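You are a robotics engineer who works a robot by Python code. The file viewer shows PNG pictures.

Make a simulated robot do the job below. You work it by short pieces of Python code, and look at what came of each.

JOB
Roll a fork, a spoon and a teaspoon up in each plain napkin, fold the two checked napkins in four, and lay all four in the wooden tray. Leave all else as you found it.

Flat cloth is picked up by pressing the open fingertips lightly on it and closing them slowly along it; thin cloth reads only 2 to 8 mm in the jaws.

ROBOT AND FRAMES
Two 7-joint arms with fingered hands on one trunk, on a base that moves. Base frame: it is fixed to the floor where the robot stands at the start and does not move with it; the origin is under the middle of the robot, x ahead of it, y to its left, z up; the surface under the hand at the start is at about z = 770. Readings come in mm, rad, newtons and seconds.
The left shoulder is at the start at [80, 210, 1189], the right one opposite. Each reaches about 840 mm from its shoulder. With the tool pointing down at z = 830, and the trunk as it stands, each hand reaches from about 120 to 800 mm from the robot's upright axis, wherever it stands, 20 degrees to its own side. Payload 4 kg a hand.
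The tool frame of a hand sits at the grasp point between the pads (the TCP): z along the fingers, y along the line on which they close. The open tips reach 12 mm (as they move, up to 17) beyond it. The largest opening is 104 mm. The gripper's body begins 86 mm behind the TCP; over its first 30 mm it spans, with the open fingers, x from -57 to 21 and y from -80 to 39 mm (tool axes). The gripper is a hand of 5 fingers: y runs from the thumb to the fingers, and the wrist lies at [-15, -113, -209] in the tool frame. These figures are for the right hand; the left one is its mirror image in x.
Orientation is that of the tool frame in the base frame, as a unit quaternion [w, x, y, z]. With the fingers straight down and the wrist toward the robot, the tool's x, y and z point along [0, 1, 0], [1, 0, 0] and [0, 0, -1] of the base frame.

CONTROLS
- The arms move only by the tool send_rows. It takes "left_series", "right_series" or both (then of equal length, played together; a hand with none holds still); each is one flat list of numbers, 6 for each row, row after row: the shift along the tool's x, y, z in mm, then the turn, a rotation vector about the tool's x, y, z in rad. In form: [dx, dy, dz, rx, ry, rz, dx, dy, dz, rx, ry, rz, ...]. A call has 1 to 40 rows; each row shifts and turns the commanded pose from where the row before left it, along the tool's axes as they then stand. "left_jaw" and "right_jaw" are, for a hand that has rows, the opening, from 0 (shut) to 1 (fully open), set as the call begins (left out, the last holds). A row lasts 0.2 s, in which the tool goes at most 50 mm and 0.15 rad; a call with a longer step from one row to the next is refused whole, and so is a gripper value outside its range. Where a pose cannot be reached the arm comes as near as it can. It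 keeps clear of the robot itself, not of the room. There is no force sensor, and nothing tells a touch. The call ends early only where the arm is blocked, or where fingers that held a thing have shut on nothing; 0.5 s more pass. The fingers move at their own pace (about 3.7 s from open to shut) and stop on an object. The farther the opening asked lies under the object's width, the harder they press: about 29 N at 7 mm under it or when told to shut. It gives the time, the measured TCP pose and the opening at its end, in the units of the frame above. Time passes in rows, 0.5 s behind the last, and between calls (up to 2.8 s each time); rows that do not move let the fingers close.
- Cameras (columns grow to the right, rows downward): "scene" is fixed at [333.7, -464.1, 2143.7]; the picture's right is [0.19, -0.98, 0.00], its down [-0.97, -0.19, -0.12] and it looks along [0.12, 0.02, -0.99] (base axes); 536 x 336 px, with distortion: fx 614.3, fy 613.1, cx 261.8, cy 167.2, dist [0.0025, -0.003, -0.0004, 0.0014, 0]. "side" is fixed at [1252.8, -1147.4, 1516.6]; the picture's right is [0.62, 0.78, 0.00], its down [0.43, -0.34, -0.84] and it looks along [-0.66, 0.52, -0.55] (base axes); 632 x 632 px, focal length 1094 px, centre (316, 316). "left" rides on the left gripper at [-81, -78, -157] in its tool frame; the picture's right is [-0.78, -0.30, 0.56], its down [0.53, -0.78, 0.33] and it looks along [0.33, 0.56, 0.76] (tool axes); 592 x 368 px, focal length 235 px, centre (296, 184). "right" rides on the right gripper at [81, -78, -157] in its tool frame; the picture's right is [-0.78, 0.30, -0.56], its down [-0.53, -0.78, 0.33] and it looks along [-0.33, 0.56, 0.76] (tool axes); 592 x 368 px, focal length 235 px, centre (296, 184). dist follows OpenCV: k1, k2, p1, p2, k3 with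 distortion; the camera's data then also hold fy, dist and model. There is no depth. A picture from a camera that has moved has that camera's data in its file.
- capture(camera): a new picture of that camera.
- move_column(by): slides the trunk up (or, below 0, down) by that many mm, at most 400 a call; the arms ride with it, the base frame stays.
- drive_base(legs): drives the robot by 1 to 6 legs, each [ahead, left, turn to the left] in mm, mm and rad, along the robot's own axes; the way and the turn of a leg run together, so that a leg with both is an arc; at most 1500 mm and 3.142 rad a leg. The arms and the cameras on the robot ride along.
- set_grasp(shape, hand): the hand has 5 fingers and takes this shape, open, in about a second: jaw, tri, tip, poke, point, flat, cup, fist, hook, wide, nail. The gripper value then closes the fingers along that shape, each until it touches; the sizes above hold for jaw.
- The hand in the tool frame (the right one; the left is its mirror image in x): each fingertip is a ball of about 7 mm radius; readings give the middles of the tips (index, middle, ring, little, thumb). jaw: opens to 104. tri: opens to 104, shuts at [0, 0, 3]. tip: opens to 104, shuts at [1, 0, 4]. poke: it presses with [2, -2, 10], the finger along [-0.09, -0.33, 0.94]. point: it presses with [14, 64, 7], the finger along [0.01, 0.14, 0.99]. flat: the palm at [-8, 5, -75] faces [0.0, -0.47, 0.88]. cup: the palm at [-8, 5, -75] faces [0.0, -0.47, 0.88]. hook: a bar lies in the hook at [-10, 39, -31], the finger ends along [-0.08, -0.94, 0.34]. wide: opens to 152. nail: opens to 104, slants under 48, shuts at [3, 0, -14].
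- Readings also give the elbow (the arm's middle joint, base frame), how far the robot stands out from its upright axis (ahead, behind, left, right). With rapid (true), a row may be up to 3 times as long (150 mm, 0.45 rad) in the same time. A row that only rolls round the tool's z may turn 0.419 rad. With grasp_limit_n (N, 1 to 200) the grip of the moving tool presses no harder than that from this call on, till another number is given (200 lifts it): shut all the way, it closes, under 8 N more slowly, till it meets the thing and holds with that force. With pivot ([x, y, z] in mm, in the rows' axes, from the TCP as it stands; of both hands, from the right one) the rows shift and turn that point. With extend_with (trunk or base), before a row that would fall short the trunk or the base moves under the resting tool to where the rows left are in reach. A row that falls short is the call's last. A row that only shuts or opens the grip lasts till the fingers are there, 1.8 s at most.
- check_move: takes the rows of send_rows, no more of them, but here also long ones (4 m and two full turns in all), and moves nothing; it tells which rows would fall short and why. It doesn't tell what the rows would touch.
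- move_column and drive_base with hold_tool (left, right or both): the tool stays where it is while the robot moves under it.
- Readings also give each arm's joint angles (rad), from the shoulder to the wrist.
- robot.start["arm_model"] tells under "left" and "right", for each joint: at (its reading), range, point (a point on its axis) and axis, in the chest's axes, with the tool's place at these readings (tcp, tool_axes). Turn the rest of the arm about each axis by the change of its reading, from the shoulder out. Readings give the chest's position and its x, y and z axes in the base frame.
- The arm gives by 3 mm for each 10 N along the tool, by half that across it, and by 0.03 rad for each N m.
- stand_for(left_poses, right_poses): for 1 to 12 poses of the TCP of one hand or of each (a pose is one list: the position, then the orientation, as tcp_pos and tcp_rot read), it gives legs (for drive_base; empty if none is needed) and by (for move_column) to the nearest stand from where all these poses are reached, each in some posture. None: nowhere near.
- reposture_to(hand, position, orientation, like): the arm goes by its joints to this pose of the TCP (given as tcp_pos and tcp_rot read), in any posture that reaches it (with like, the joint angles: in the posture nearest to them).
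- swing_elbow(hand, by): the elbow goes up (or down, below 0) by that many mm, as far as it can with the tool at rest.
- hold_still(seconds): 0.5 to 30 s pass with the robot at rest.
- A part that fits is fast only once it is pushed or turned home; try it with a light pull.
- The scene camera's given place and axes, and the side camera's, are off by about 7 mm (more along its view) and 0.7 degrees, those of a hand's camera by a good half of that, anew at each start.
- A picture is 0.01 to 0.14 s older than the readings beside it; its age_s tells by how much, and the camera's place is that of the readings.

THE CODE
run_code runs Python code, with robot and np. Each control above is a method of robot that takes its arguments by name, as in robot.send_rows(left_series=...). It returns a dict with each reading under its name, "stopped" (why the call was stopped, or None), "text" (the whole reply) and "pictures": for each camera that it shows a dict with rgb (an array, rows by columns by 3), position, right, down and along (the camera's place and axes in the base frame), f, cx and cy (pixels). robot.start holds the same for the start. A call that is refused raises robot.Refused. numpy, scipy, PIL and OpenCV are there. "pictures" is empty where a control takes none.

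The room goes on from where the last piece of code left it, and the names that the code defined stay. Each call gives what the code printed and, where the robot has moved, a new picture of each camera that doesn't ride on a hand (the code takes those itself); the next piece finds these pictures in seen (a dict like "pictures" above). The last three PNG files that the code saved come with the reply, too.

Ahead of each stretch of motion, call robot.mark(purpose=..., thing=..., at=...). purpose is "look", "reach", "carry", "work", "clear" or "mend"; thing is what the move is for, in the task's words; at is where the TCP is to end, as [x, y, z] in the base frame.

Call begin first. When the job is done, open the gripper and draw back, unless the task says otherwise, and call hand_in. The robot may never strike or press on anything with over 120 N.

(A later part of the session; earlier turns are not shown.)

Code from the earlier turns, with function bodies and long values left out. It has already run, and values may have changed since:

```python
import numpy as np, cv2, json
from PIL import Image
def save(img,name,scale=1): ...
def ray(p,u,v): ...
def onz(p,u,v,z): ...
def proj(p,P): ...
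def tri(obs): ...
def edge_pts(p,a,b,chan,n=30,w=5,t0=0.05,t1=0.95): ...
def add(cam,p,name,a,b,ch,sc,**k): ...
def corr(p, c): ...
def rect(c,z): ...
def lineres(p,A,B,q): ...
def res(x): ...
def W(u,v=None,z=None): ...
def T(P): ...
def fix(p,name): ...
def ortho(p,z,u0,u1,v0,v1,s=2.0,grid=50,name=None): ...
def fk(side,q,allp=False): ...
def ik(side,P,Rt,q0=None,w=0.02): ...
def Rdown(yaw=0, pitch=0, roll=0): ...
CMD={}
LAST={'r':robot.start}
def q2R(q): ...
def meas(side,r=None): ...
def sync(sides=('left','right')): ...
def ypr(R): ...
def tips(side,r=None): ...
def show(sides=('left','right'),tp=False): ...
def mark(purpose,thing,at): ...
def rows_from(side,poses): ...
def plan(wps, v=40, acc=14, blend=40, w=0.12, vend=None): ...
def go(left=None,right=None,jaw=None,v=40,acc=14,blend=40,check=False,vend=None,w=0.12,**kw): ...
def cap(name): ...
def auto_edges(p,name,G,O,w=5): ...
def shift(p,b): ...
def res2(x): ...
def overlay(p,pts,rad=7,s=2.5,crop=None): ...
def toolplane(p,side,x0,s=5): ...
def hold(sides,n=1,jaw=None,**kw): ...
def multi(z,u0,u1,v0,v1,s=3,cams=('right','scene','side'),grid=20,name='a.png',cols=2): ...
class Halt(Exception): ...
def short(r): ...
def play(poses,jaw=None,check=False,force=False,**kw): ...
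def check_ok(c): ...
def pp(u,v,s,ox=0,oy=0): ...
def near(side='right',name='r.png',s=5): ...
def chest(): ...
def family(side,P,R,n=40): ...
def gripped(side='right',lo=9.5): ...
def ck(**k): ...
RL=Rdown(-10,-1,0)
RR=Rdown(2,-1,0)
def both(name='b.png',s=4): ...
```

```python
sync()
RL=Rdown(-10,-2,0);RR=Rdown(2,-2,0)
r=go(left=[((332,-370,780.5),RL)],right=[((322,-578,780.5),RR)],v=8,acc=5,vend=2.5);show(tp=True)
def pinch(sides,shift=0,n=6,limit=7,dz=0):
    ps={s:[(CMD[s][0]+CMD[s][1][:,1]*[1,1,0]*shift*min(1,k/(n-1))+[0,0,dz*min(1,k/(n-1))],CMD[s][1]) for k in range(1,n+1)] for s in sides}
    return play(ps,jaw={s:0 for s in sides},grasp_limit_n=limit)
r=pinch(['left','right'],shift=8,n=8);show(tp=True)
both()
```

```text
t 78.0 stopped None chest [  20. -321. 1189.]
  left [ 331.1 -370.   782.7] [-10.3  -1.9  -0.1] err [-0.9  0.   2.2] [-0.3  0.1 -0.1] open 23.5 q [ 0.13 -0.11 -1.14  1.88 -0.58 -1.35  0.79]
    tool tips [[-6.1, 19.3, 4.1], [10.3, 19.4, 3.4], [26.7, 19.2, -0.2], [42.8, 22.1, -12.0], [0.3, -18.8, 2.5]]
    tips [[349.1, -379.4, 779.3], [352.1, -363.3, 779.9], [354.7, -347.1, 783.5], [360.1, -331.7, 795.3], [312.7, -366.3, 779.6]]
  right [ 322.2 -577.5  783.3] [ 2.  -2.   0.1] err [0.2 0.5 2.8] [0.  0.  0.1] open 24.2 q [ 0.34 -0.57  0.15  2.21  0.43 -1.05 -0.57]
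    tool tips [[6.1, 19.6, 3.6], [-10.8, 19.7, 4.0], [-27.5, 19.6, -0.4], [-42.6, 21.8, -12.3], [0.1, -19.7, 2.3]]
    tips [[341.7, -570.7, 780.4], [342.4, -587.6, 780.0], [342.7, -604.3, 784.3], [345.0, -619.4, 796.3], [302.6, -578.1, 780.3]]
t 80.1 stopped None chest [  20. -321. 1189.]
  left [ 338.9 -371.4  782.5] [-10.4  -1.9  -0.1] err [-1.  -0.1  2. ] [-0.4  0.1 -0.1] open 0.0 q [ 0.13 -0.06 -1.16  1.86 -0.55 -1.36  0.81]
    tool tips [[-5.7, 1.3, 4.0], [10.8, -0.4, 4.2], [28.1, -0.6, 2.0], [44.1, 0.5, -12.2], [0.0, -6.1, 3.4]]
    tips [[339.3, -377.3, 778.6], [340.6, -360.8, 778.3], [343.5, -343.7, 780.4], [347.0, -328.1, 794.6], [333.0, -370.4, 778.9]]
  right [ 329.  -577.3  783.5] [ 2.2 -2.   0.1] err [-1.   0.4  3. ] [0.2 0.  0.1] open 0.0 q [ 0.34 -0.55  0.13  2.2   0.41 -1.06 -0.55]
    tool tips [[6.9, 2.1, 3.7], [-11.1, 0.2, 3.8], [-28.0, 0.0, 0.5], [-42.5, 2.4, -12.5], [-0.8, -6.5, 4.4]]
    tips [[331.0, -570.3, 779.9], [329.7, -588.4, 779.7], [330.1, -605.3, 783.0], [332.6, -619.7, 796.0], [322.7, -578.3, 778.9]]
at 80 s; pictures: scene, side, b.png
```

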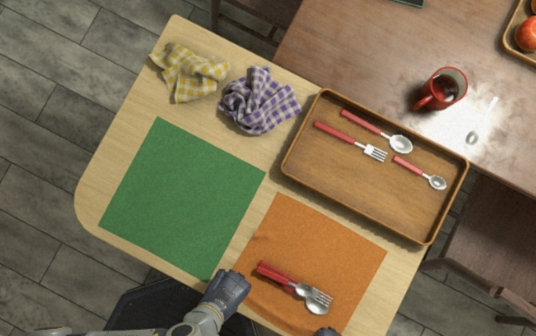

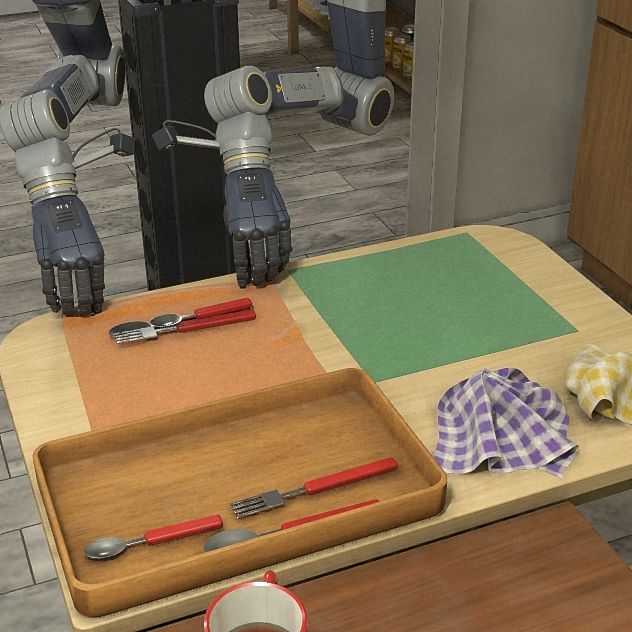

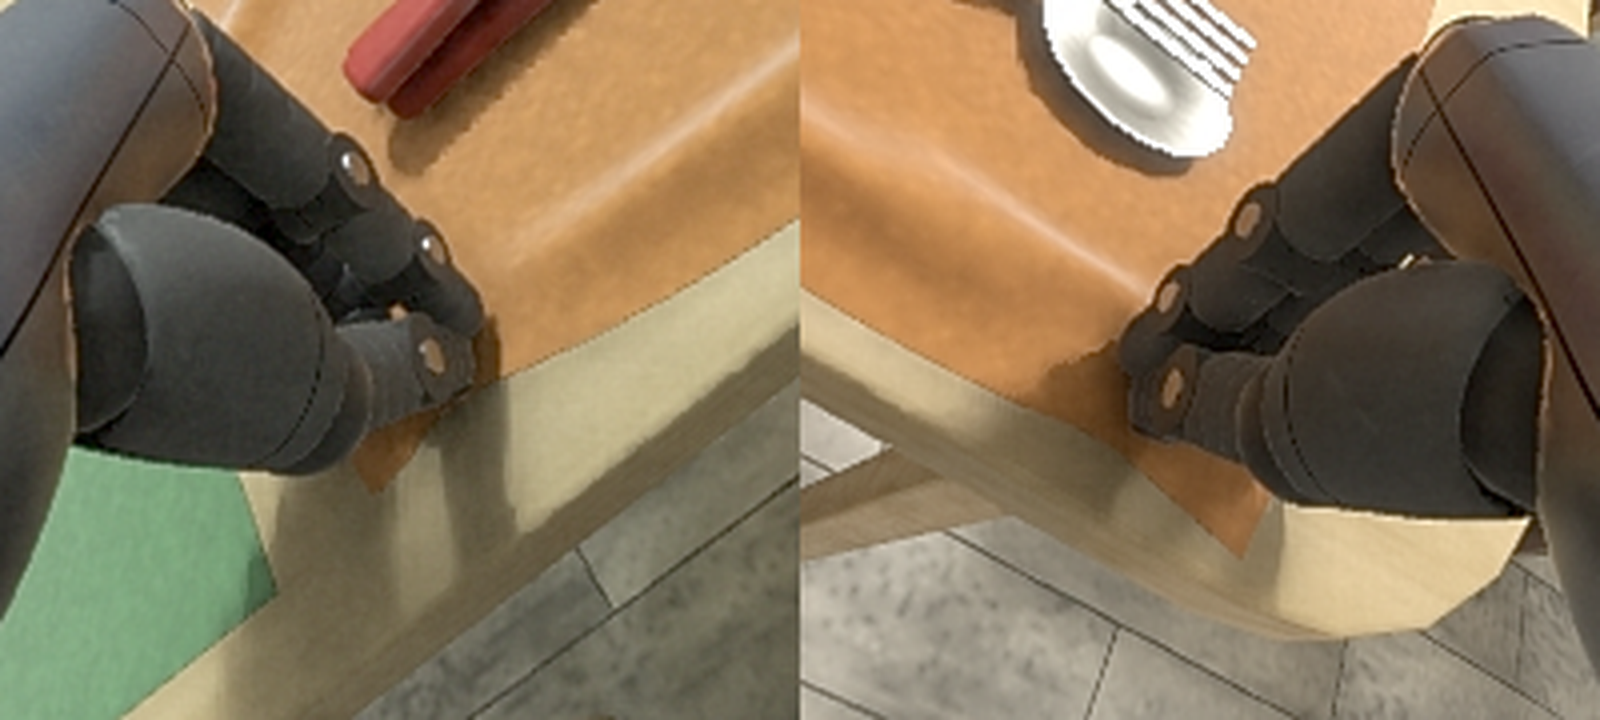

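```python
multi(771.5,270,450,-660,-300,2.5,cams=('left','right','scene','side'),cols=2)
save(cap('side')['rgb'][240:380,40:340],'d.png',5)
save(np.hstack([cap('left')['rgb'],cap('right')['rgb']]),'b.png',1.5)
```

```text
at 80 s; pictures: a.png, d.png, b.png
```

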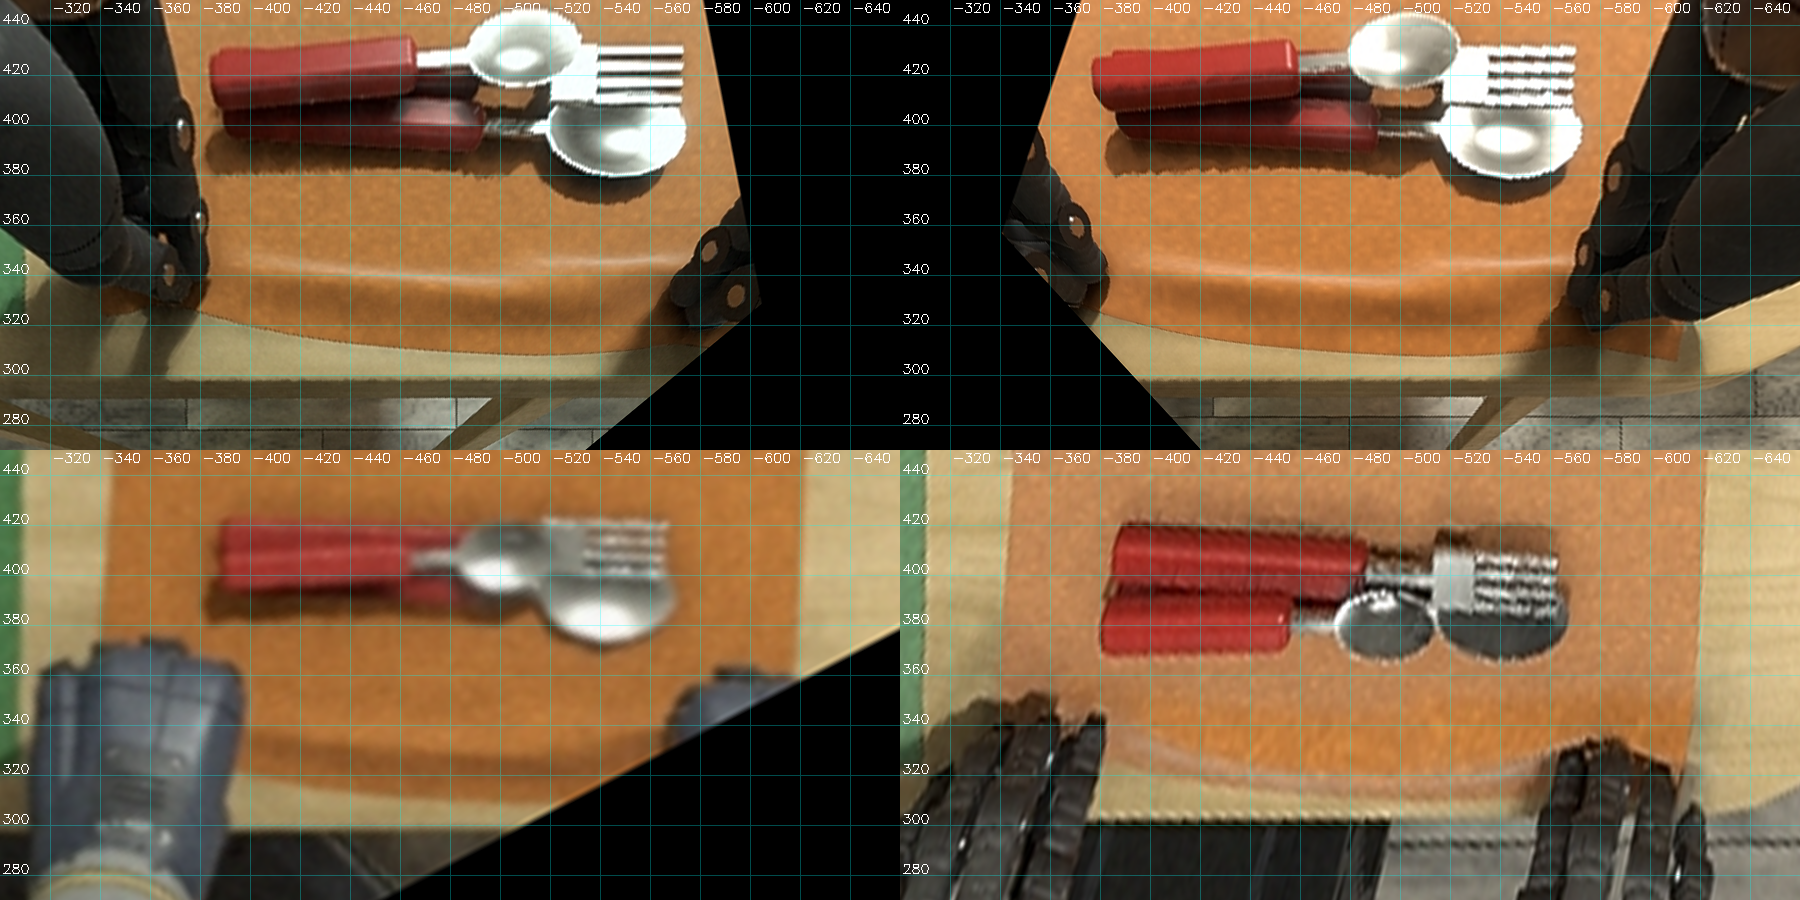

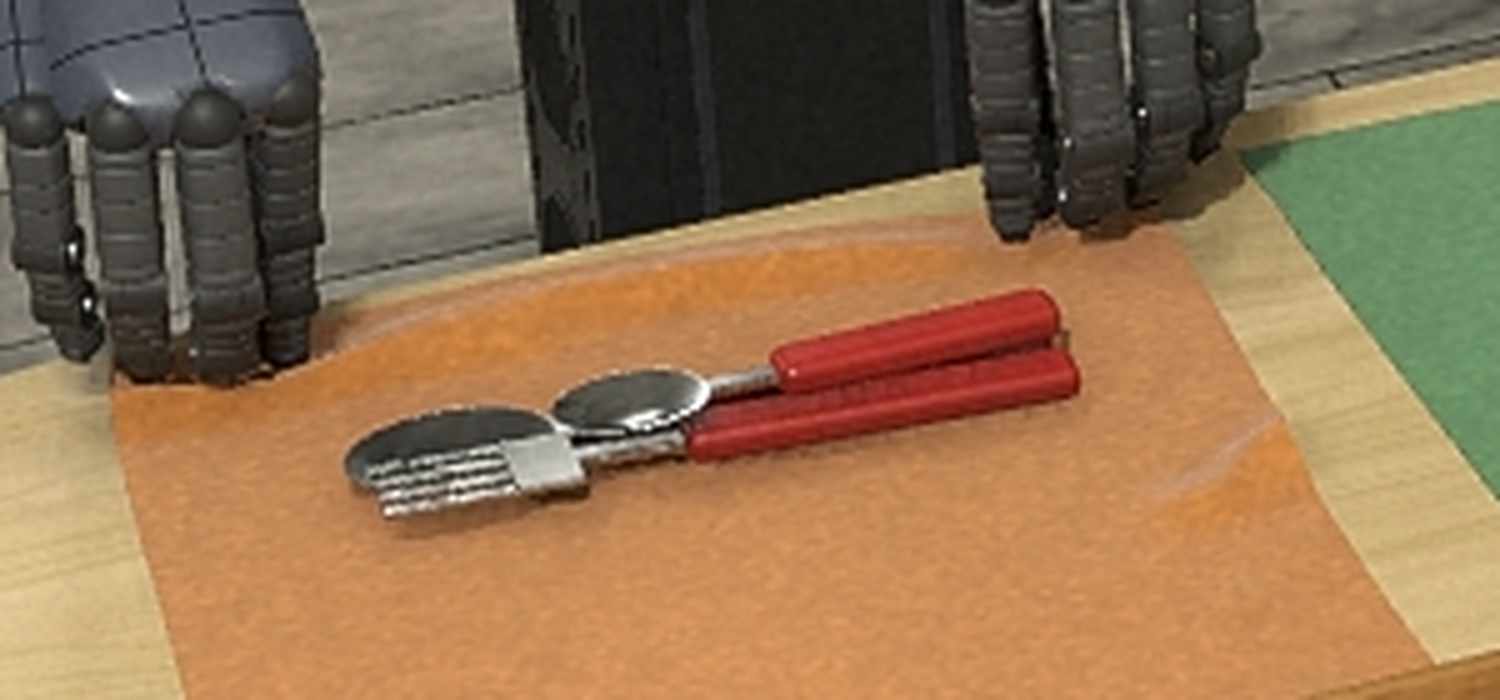

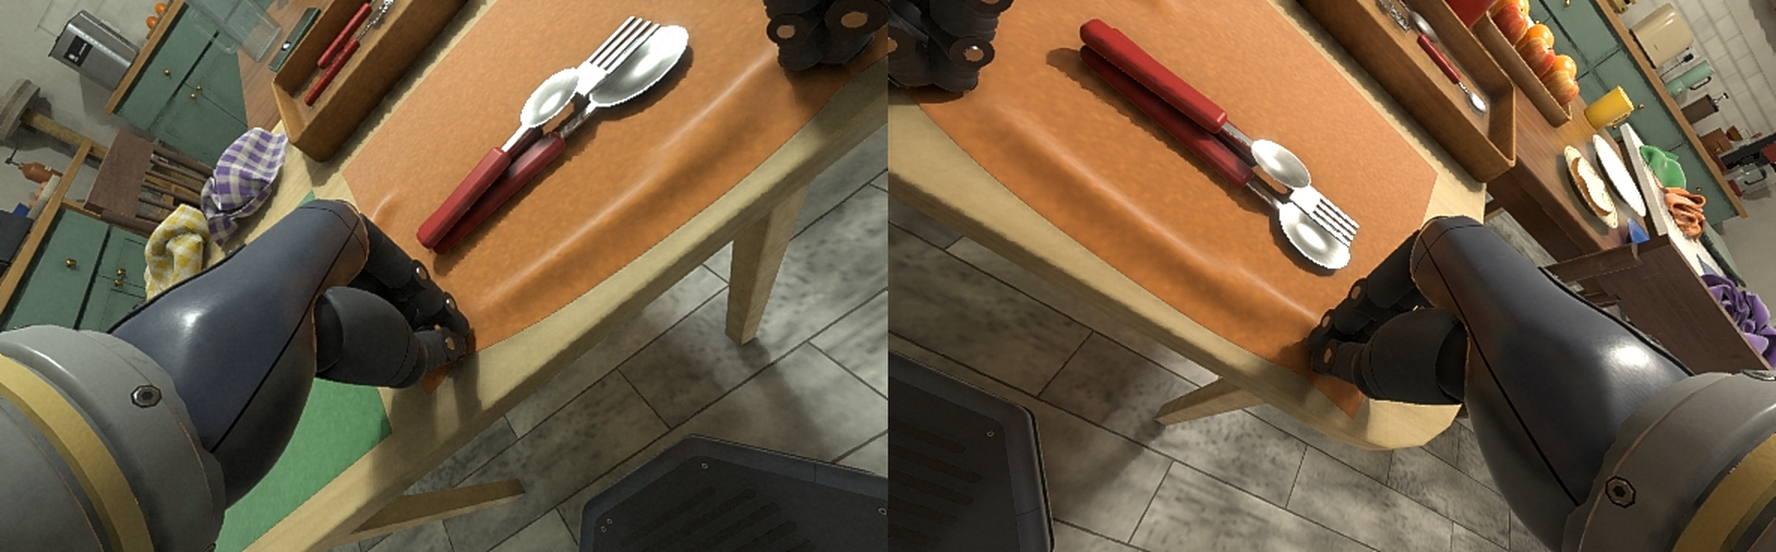

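```python
mark('work','orange napkin',[331,-577,800])
r=go(left=[((341,-371.5,799),None)],right=[((331,-577.5,799),None)],v=6,acc=3,vend=4);show(tp=True)
save(cap('side')['rgb'][240:380,40:340],'d.png',5)
both()
```

```text
t 82.1 stopped None chest [  21. -321. 1189.]
  left [ 341.1 -371.4  798.8] [-10.3  -1.9   0. ] err [ 0.1  0.1 -0.2] [-0.3  0.1  0. ] open 0.0 q [ 0.12  0.   -1.18  1.9  -0.51 -1.44  0.83]
    tool tips [[-5.6, 4.8, 4.6], [11.1, 2.0, 3.5], [28.1, 2.9, 0.6], [42.7, 5.2, -12.6], [0.1, -4.9, 3.8]]
    tips [[345.0, -377.8, 794.4], [345.1, -360.9, 795.4], [349.0, -344.3, 798.3], [353.4, -330.3, 811.6], [336.4, -370.5, 794.8]]
  right [ 331.4 -577.2  799.3] [ 2.  -1.9  0.2] err [0.4 0.3 0.3] [0.  0.1 0.2] open 0.0 q [ 0.34 -0.52  0.14  2.24  0.4  -1.12 -0.52]
    tool tips [[6.2, 1.8, 4.2], [-10.4, 3.2, 4.2], [-28.5, 3.2, -0.3], [-41.9, 6.5, -12.0], [0.0, -8.0, 4.1]]
    tips [[333.1, -571.0, 795.2], [335.1, -587.5, 795.2], [335.5, -605.6, 799.6], [338.9, -618.9, 811.3], [323.5, -577.5, 794.9]]
at 84 s; pictures: scene, side, d.png, b.png
```

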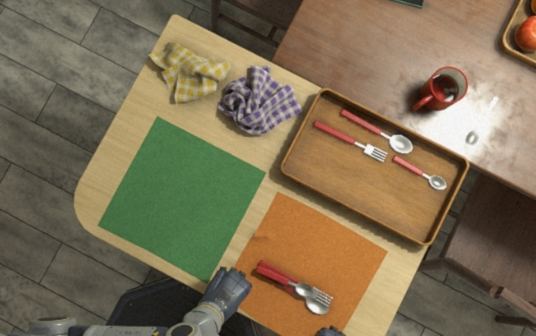

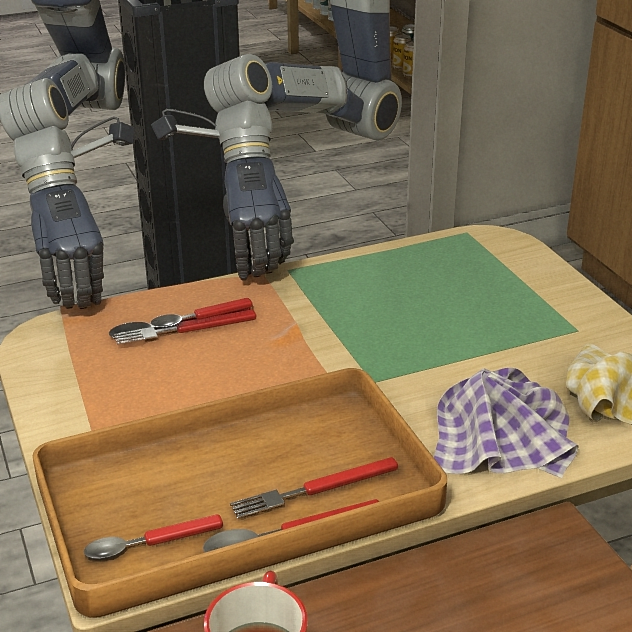

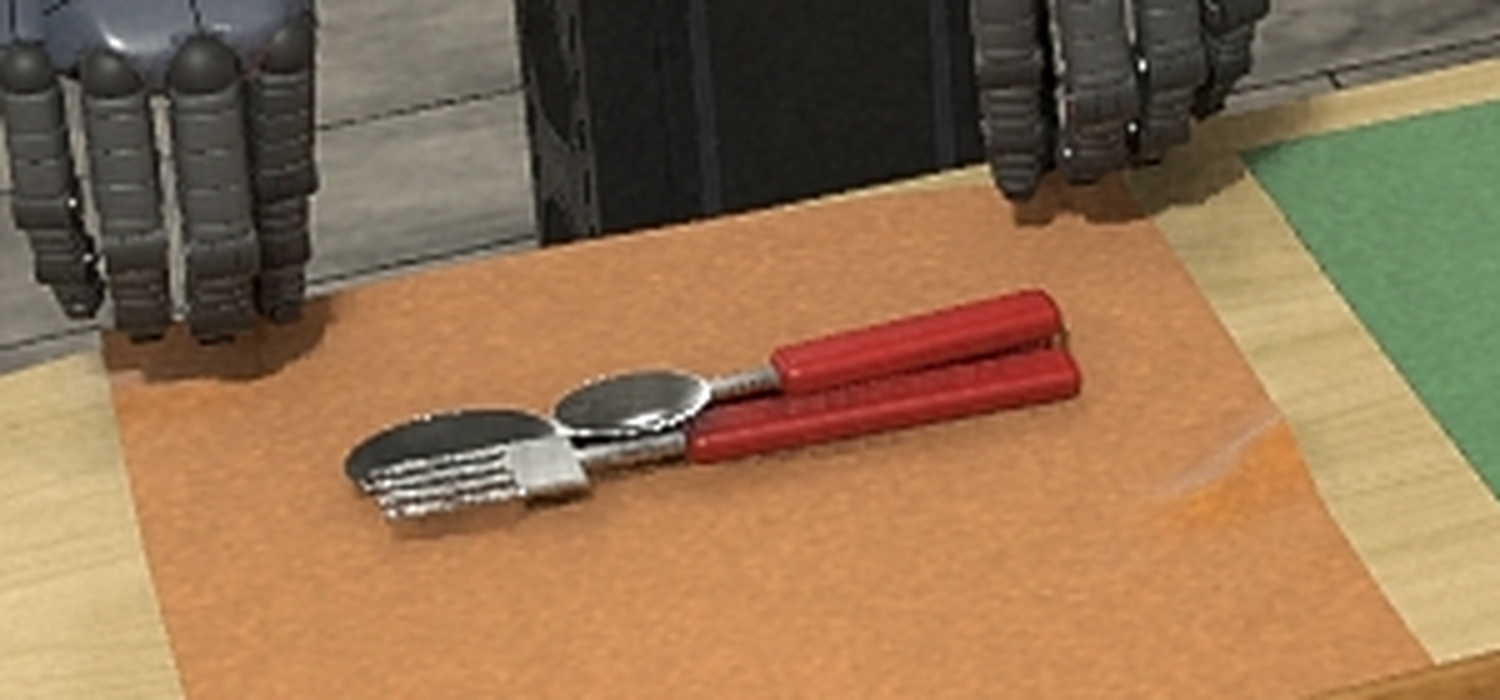

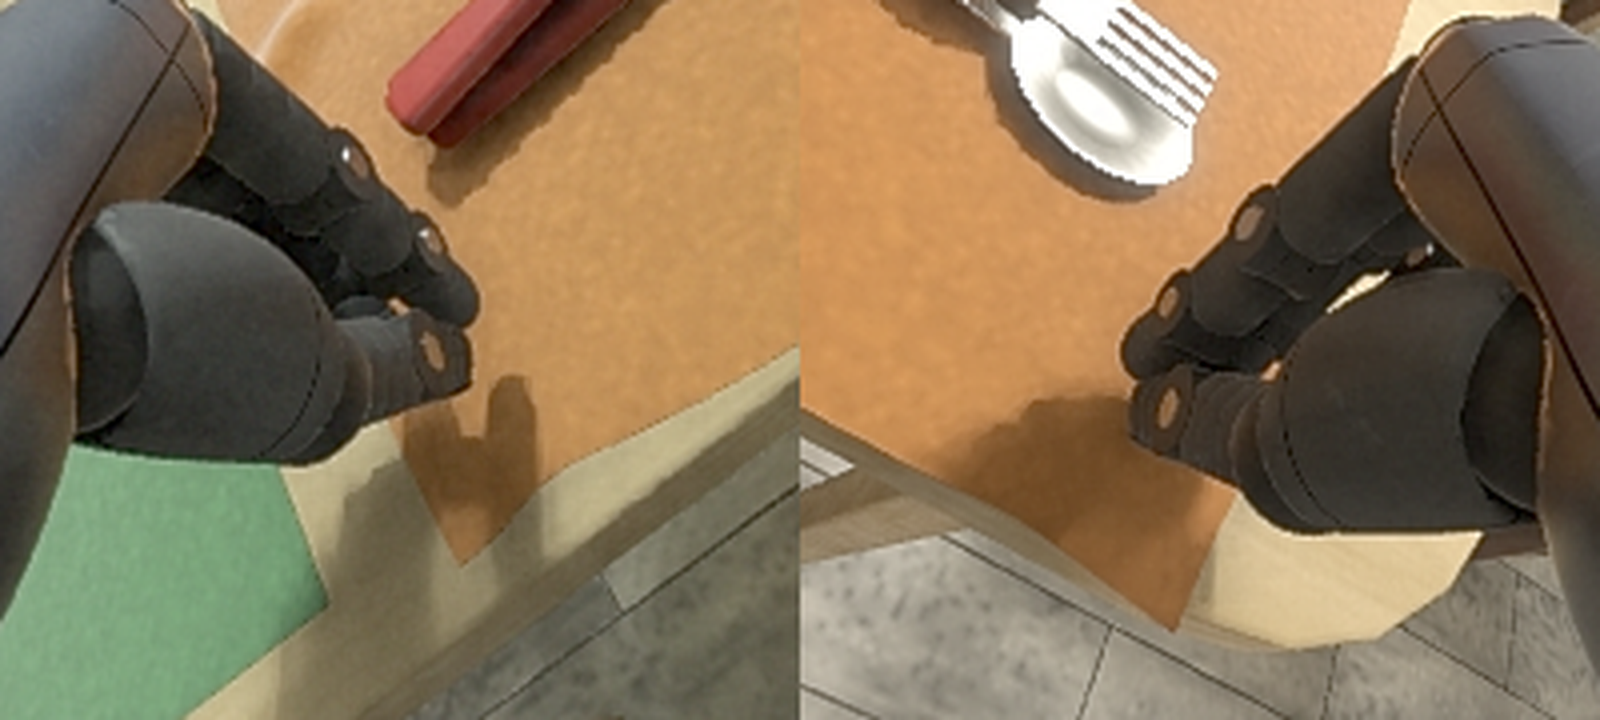

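```python
sync()
RL=Rdown(-7,-1,0);RR=Rdown(0,-1,0)
mark('mend','orange napkin',[337,-584,780])
r=go(left=[((345,-366,797),RL)],right=[((336,-584,797),RR)],jaw={'left':50,'right':50},v=1,acc=1,w=0.01)
r=hold(['left','right'],1);show(tp=True)
multi(771.5,270,450,-660,-300,2.5,cams=('left','right'),cols=2)
```

```text
t 86.6 stopped None chest [  21. -321. 1189.]
  left [ 344.7 -365.6  796.6] [-7.2 -1.3 -0.1] err [-0.3  0.4 -0.4] [-0.2 -0.3 -0.1] open 49.4 q [ 0.11  0.02 -1.18  1.89 -0.51 -1.47  0.88]
    tool tips [[-6.0, 31.8, 2.7], [11.3, 31.9, 4.0], [26.9, 31.3, -0.3], [41.9, 35.0, -12.5], [1.0, -32.6, 3.7]]
    tips [[375.5, -375.5, 794.6], [377.8, -358.4, 793.3], [379.1, -342.8, 797.6], [384.4, -328.4, 809.9], [312.6, -360.5, 792.1]]
  right [ 335.6 -584.2  797. ] [-0.  -0.8 -0.2] err [-0.4 -0.2  0. ] [-0.   0.2 -0.2] open 49.9 q [ 0.35 -0.49  0.13  2.23  0.35 -1.15 -0.48]
    tool tips [[6.2, 31.7, 4.0], [-10.2, 31.7, 4.7], [-27.5, 32.7, -0.5], [-42.2, 34.8, -11.9], [-0.4, -33.2, 2.9]]
    tips [[367.3, -578.1, 793.4], [367.3, -594.5, 792.8], [368.3, -611.8, 798.1], [370.2, -626.4, 809.6], [302.4, -584.6, 793.6]]
at 87 s; pictures: scene, side, a.png
```

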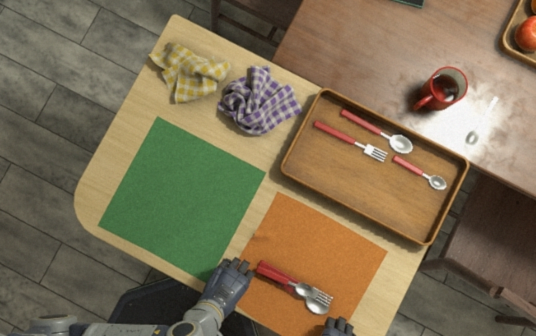

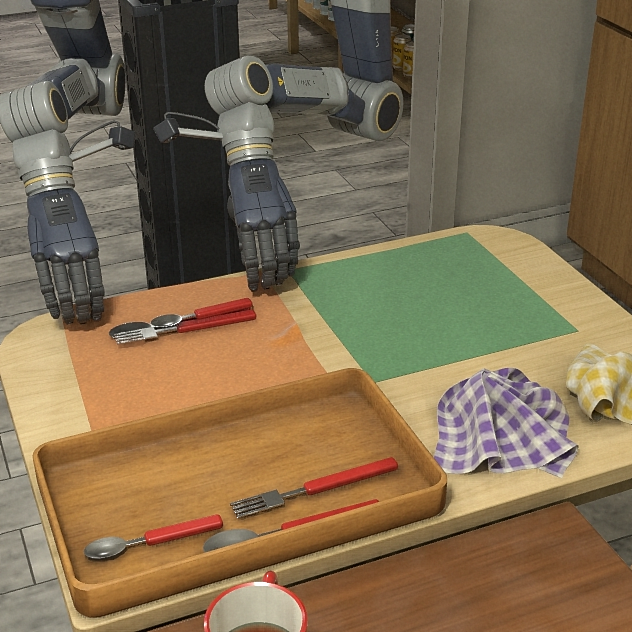

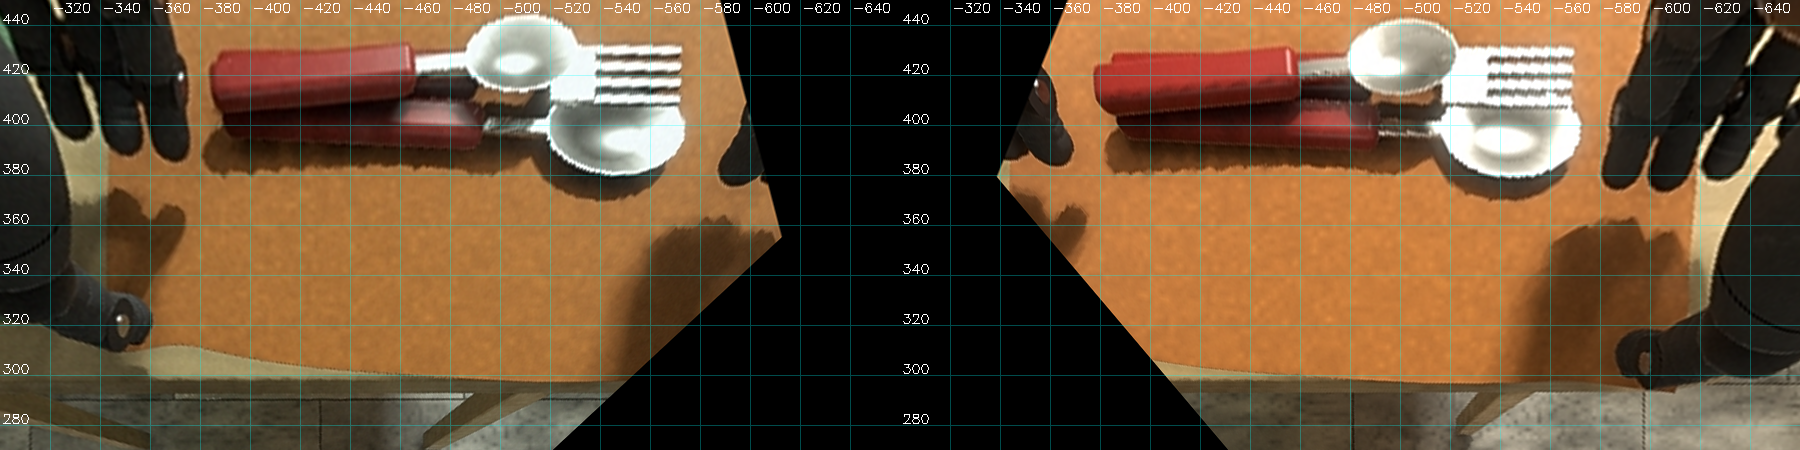

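```python
def level(side,bias=0.3):
    # pitch (deg) at which the lowest finger stands `bias` mm under the thumb
    f=np.array(LAST['r'][side+'_fingertips']);i=int(np.argmax(f[:2,2]))
    return float(np.degrees((f[4,2]-f[i,2]+bias)/(f[i,1]-f[4,1])))
sync()
pl,pr=level('left'),level('right');print(pl,pr)
r=go(left=[((348,-367,780),Rdown(-7,pl))],right=[((336,-583,780.3),Rdown(0,pr))],v=7,acc=5,vend=2.5);show(tp=True)
def stage(sides,op,shift=0,n=3,limit=7,dz=0):
    sh=shift if isinstance(shift,dict) else {s:shift for s in sides}
    ps={s:[(CMD[s][0]+(CMD[s][1][:,1]*[1,1,0]*sh[s]+[0,0,dz])*k/n,CMD[s][1]) for k in range(1,n+1)] for s in sides}
    return play(ps,jaw={s:op for s in sides},grasp_limit_n=limit)
r=stage(['left','right'],28,shift=11,n=4);show(tp=True)
both();save(cap('side')['rgb'][240:380,40:340],'d.png',5)
```

```text
1.4793277588202404e-16 -1.3242476004564483
t 87.9 stopped None chest [  21. -321. 1189.]
  left [ 347.8 -366.8  781.8] [-6.6 -0.2 -0.3] err [-0.2  0.2  1.8] [ 0.4 -0.2 -0.3] open 49.8 q [ 0.12  0.02 -1.17  1.84 -0.49 -1.44  0.89]
    tool tips [[-6.0, 31.8, 2.7], [10.4, 31.5, 2.5], [26.9, 31.3, -0.3], [41.9, 35.0, -12.5], [0.2, -33.0, 2.9]]
    tips [[378.8, -376.4, 779.3], [380.3, -360.1, 779.4], [382.0, -343.6, 782.1], [387.4, -329.1, 794.2], [315.1, -362.8, 778.8]]
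  right [ 335.7 -582.8  782.6] [-0.  -1.1 -0. ] err [-0.3  0.2  2.3] [-0.   0.2  0. ] open 50.2 q [ 0.34 -0.51  0.12  2.18  0.36 -1.08 -0.49]
    tool tips [[6.2, 31.7, 4.0], [-10.2, 31.7, 4.7], [-27.5, 32.7, -0.5], [-42.2, 34.8, -11.9], [-0.6, -33.0, 2.4]]
    tips [[367.5, -576.7, 779.2], [367.5, -593.1, 778.5], [368.4, -610.4, 783.8], [370.2, -625.1, 795.2], [302.8, -583.4, 779.5]]
STOPPED stopped in row 4 (left hand): the held thing left the tool; the commanded pose is now the measured one []
t 89.6 stopped stopped in row 4 (left hand): the held thing left the tool; the commanded pose is now the measured one chest [  21. -321. 1189.]
  left [ 360.5 -368.2  782.4] [-6.6  0.1 -0.2] err [1.5 0.1 2.4] [ 0.4  0.1 -0.2] open 26.2 q [ 0.1   0.09 -1.16  1.82 -0.43 -1.46  0.92]
  right [ 347.1 -582.7  781.3] [-0.  -1.2  0.1] err [0.1 0.3 1. ] [-0.   0.1  0.1] open 22.3 q [ 0.34 -0.47  0.1   2.16  0.34 -1.09 -0.47]
Traceback (most recent call last):
  File "code37", line 13, in <module>
    r=stage(['left','right'],28,shift=11,n=4);show(tp=True)
  File "code37", line 12, in stage
    return play(ps,jaw={s:op for s in sides},grasp_limit_n=limit)
  File "code15", line 17, in play
    print('STOPPED',r['stopped'],short(r));show();raise Halt('run')
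                                                  ^^^^^^^^^^^^^^^^^
Halt: run
at 90 s; pictures: scene, side
```

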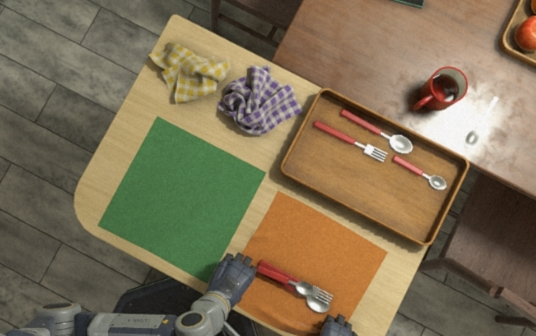

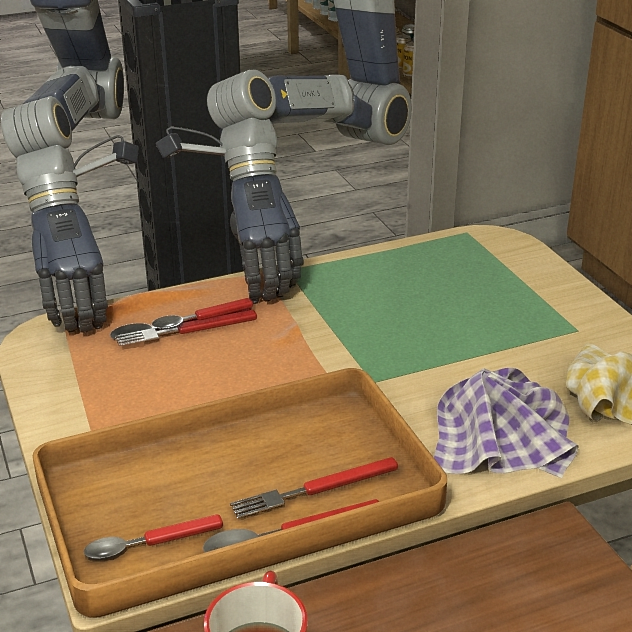

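```python
print(LAST['r']['text']);sync();show(tp=True)
both();save(cap('side')['rgb'][240:380,40:340],'d.png',5)
multi(771.5,270,450,-660,-300,2.5,cams=('left','right'),cols=2)
```

```text
time: 89.6
left_tcp_pos: [243.3, -454.2, 782.4]
left_tcp_rot: [0.0, 0.833, 0.553, -0.002]
left_opening: 26.2
left_shape: jaw
left_fingertips: [[-5.5, 21.4, 4.4], [11.1, 20.0, 4.1], [26.8, 21.6, 0.3], [43.0, 24.4, -12.2], [-0.2, -22.4, 2.7]]
left_joint angles: [0.103, 0.093, -1.162, 1.817, -0.426, -1.459, 0.915]
left_elbow: [87.0, -119.0, 890.0]
right_tcp_pos: [170.6, -656.4, 781.3]
right_tcp_rot: [0.008, 0.8, 0.6, 0.007]
right_opening: 22.3
right_shape: jaw
right_fingertips: [[5.7, 15.3, 3.0], [-11.3, 17.3, 2.9], [-26.7, 15.1, -0.5], [-42.8, 16.3, -11.6], [1.2, -11.0, 1.1]]
right_joint angles: [0.339, -0.466, 0.105, 2.164, 0.337, -1.093, -0.471]
right_elbow: [-174.0, -448.0, 930.0]
left joints allow a turn about the tool's z of: [4.363, -0.698]
right joints allow a turn about the tool's z of: [0.175, -1.222]
trunk travel left (down, up): [-564.0, 276.0]
robot x, y, heading: [-68.8, -313.9, -0.275]
stands out: [400.0, 270.0, 300.0, 330.0]
chest position: [-69.3, -314.4, 1188.9]
chest axes: [[0.9626, -0.271, -0.0009], [0.271, 0.9626, 0.0004], [0.0007, -0.0006, 1.0]]
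stopped in row 4 (left hand): the held thing left the tool; the commanded pose is now the measured one
t 89.6 stopped stopped in row 4 (left hand): the held thing left the tool; the commanded pose is now the measured one chest [  21. -321. 1189.]
  left [ 360.5 -368.2  782.4] [-6.6  0.1 -0.2] err [0. 0. 0.] [0. 0. 0.] open 26.2 q [ 0.1   0.09 -1.16  1.82 -0.43 -1.46  0.92]
    tool tips [[-5.5, 21.4, 4.4], [11.1, 20.0, 4.1], [26.8, 21.6, 0.3], [43.0, 24.4, -12.2], [-0.2, -22.4, 2.7]]
    tips [[381.1, -376.1, 778.0], [381.6, -359.5, 778.2], [385.0, -344.1, 782.0], [389.7, -328.3, 794.4], [338.2, -365.8, 779.8]]
  right [ 347.1 -582.7  781.3] [-0.  -1.2  0.1] err [0. 0. 0.] [0. 0. 0.] open 22.3 q [ 0.34 -0.47  0.1   2.16  0.34 -1.09 -0.47]
    tool tips [[5.7, 15.3, 3.0], [-11.3, 17.3, 2.9], [-26.7, 15.1, -0.5], [-42.8, 16.3, -11.6], [1.2, -11.0, 1.1]]
    tips [[362.5, -577.0, 778.6], [364.5, -594.0, 778.7], [362.2, -609.4, 782.1], [363.1, -625.5, 793.2], [336.1, -581.4, 780.0]]
at 90 s; pictures: b.png, d.png, a.png
```

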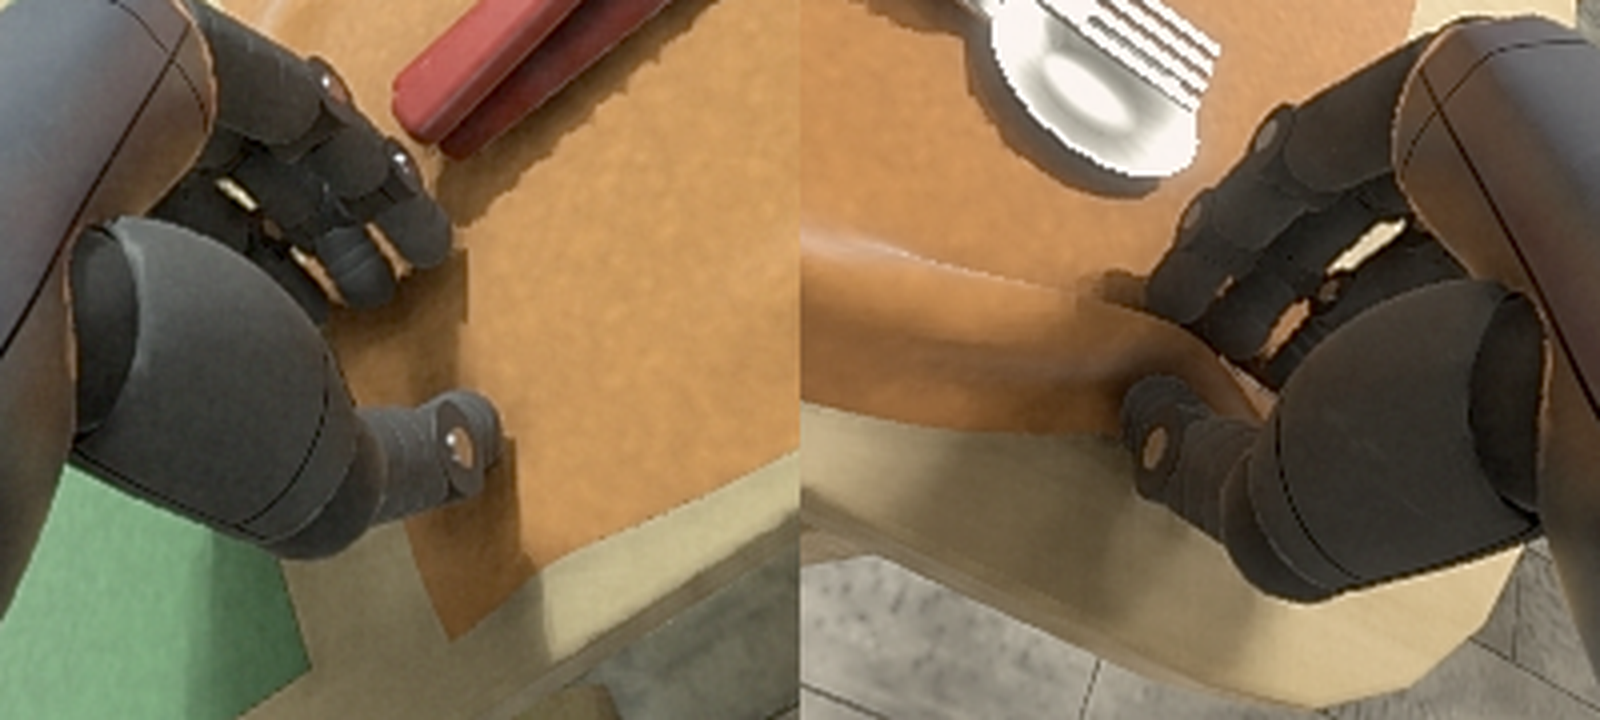

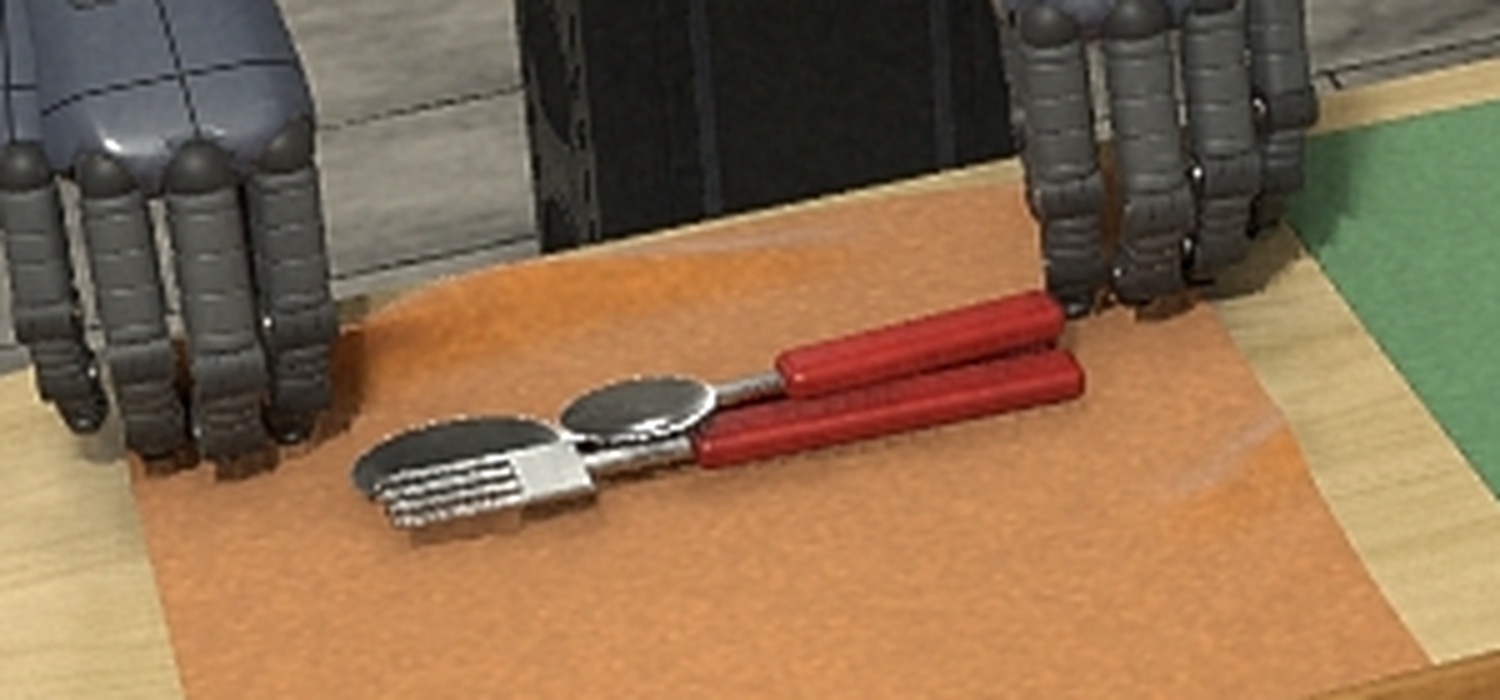

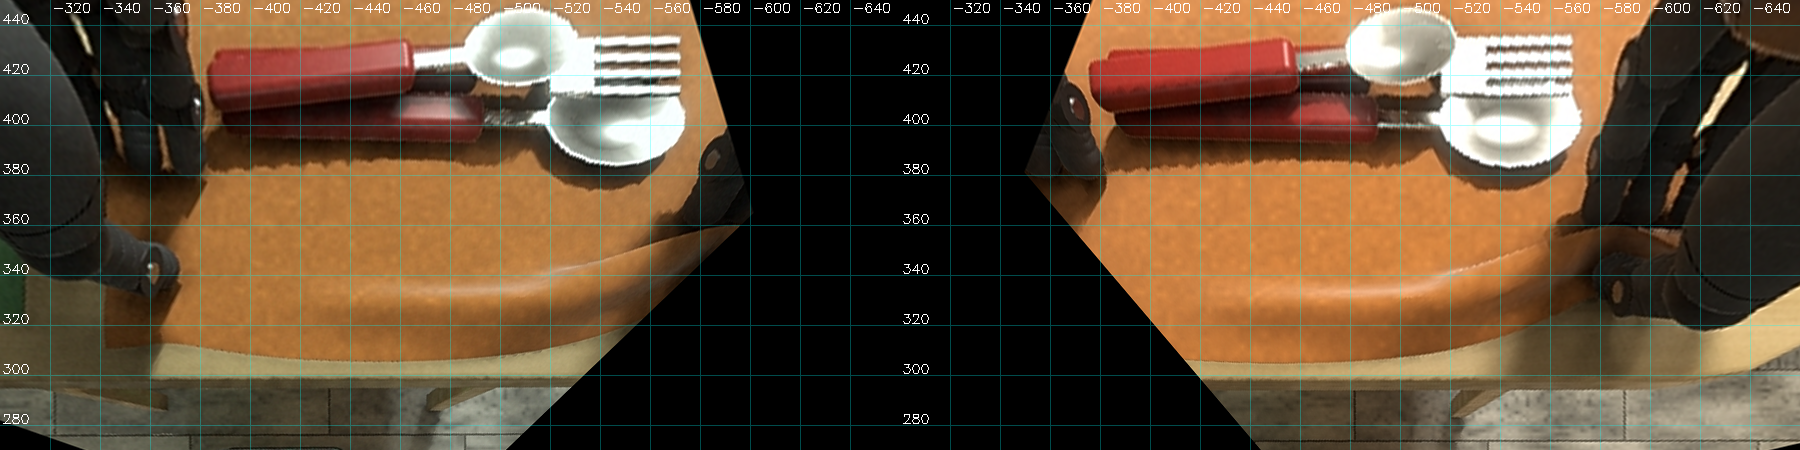

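```python
pL,qL=CMD['left'];pR,qR=CMD['right']
RL=Rdown(-7,-1.7)
psL=[(np.array(p),RL) for p in [(360.5,-368,786),(358,-368,789),(353,-367.5,790),(349,-367,790),(348,-367,789),(348,-367,786),(348,-367,783),(348,-367,781),(348,-367,779.8)]]
psR=[(pR+[min(k,3),0,-0.3*min(k,3)],qR) for k in range(1,10)]
r=play({'left':psL,'right':psR},jaw={'left':50,'right':0},grasp_limit_n=7);show(tp=True)
both()
```

```text
t 92.0 stopped None chest [  21. -321. 1189.]
  left [ 347.4 -367.   782.5] [-7.  -1.5 -0.3] err [-0.6  0.   2.7] [ 0.   0.2 -0.3] open 50.5 q [ 0.12 -0.01 -1.16  1.85 -0.53 -1.4   0.88]
    tool tips [[-5.5, 32.2, 4.6], [11.4, 32.1, 2.9], [26.4, 32.3, 0.7], [42.8, 35.2, -12.5], [0.1, -32.1, 3.1]]
    tips [[378.8, -376.4, 778.8], [380.7, -359.6, 780.4], [382.7, -344.8, 782.5], [387.3, -328.7, 795.7], [315.6, -363.0, 778.6]]
  right [ 349.6 -582.6  781.5] [-0.  -1.3  0. ] err [-0.5  0.1  1.1] [ 0.  -0.1 -0.1] open 8.5 q [ 0.34 -0.46  0.1   2.16  0.33 -1.1  -0.46]
    tool tips [[6.7, 9.4, 3.4], [-11.3, 10.6, 2.4], [-26.6, 5.5, 0.2], [-42.8, 8.4, -11.9], [1.2, -5.6, 0.6]]
    tips [[359.1, -575.9, 778.3], [360.2, -593.9, 779.3], [355.1, -609.2, 781.4], [357.7, -625.4, 793.6], [344.0, -581.4, 780.8]]
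at 92 s; pictures: scene, side, b.png
```

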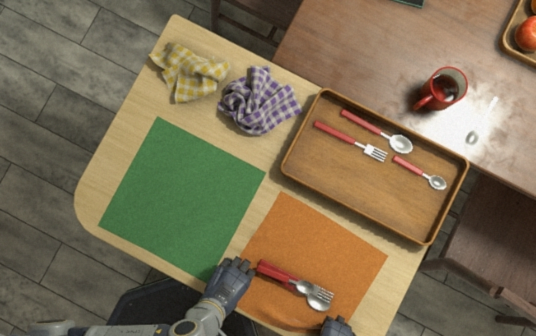

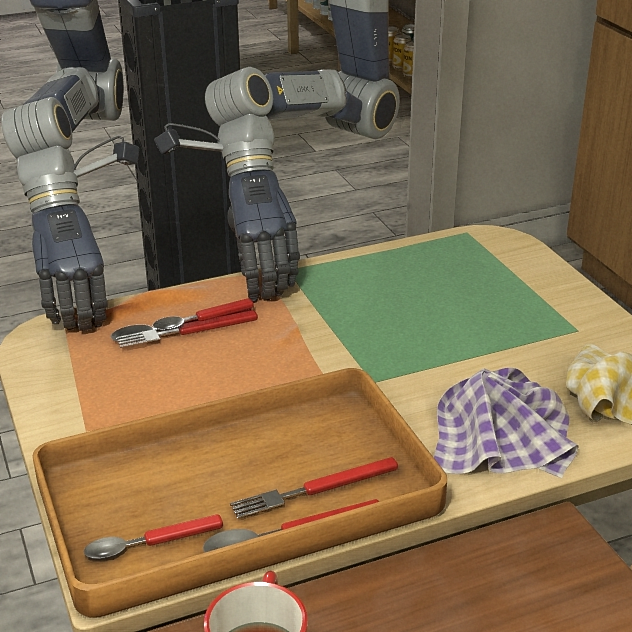

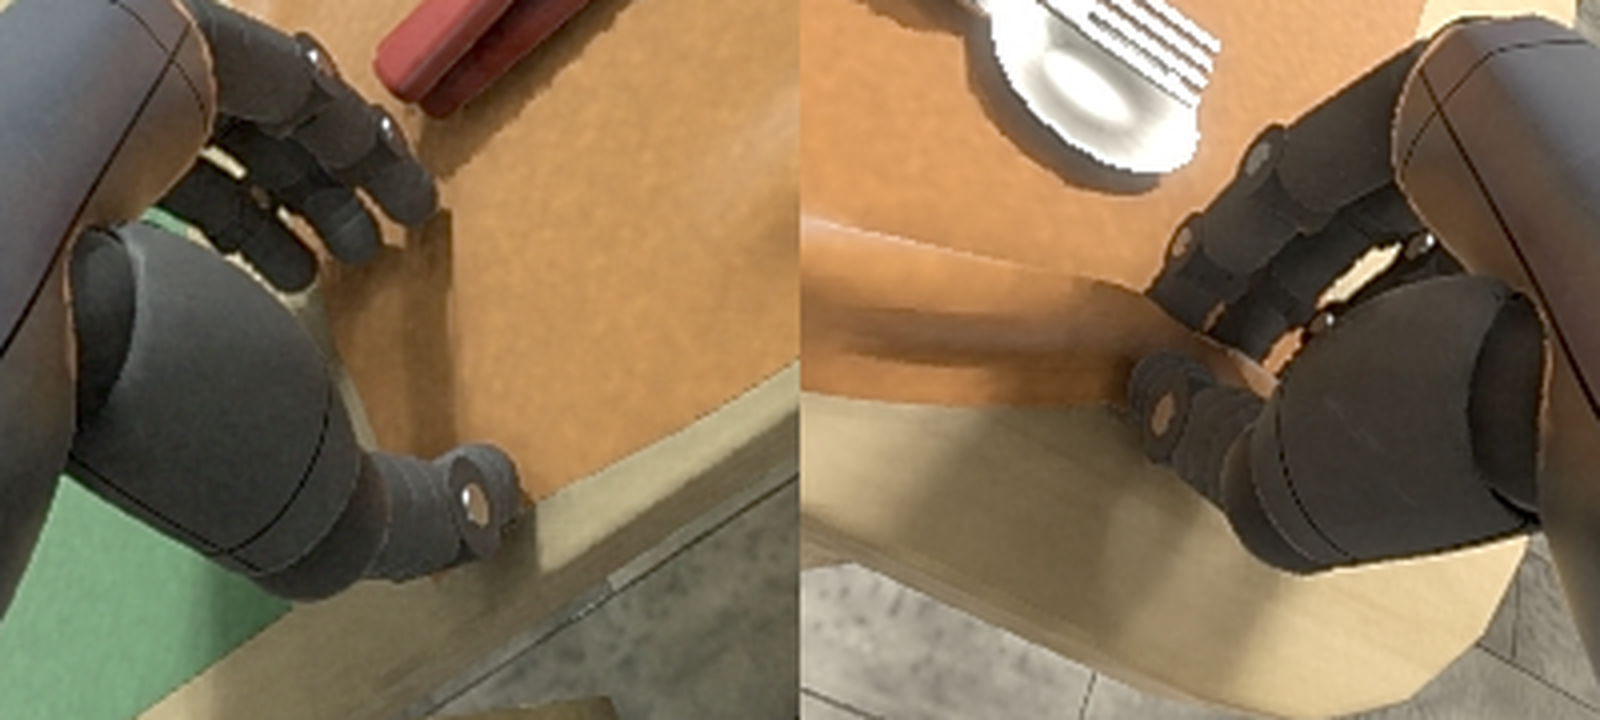

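```python
try:
    r=stage(['left'],0,shift=18,n=9,dz=-0.5)
except Halt: sync(['left'])
show(tp=True)
both();save(cap('side')['rgb'][240:380,40:340],'d.png',5)
```

```text
t 94.2 stopped None chest [  20. -321. 1189.]
  left [ 363.9 -369.1  781.6] [-7.2 -1.3 -0.3] err [-1.9  0.1  2.3] [-0.2  0.4 -0.3] open 7.3 q [ 0.11  0.08 -1.16  1.81 -0.45 -1.42  0.9 ]
    tool tips [[-4.9, -5.2, 1.2], [11.0, -1.5, 3.7], [26.9, -0.5, -0.1], [43.5, 2.3, -12.4], [0.0, -21.8, 2.2]]
    tips [[358.2, -373.3, 780.3], [363.9, -358.0, 777.8], [366.8, -342.3, 781.5], [371.4, -326.1, 793.8], [342.4, -366.3, 778.9]]
  right [ 349.4 -582.6  781.6] [-0.  -1.4 -0. ] err [-0.7  0.   1.2] [ 0.  -0.2 -0.1] open 7.6 q [ 0.34 -0.46  0.1   2.16  0.33 -1.09 -0.47]
    tool tips [[6.7, 9.4, 3.4], [-11.0, 9.1, 2.7], [-26.5, 4.3, -0.1], [-43.1, 6.6, -11.6], [1.1, -5.1, 1.2]]
    tips [[358.9, -575.9, 778.4], [358.5, -593.6, 779.1], [353.7, -609.1, 781.8], [355.7, -625.7, 793.4], [344.3, -581.5, 780.3]]
at 95 s; pictures: scene, side, b.png, d.png
```

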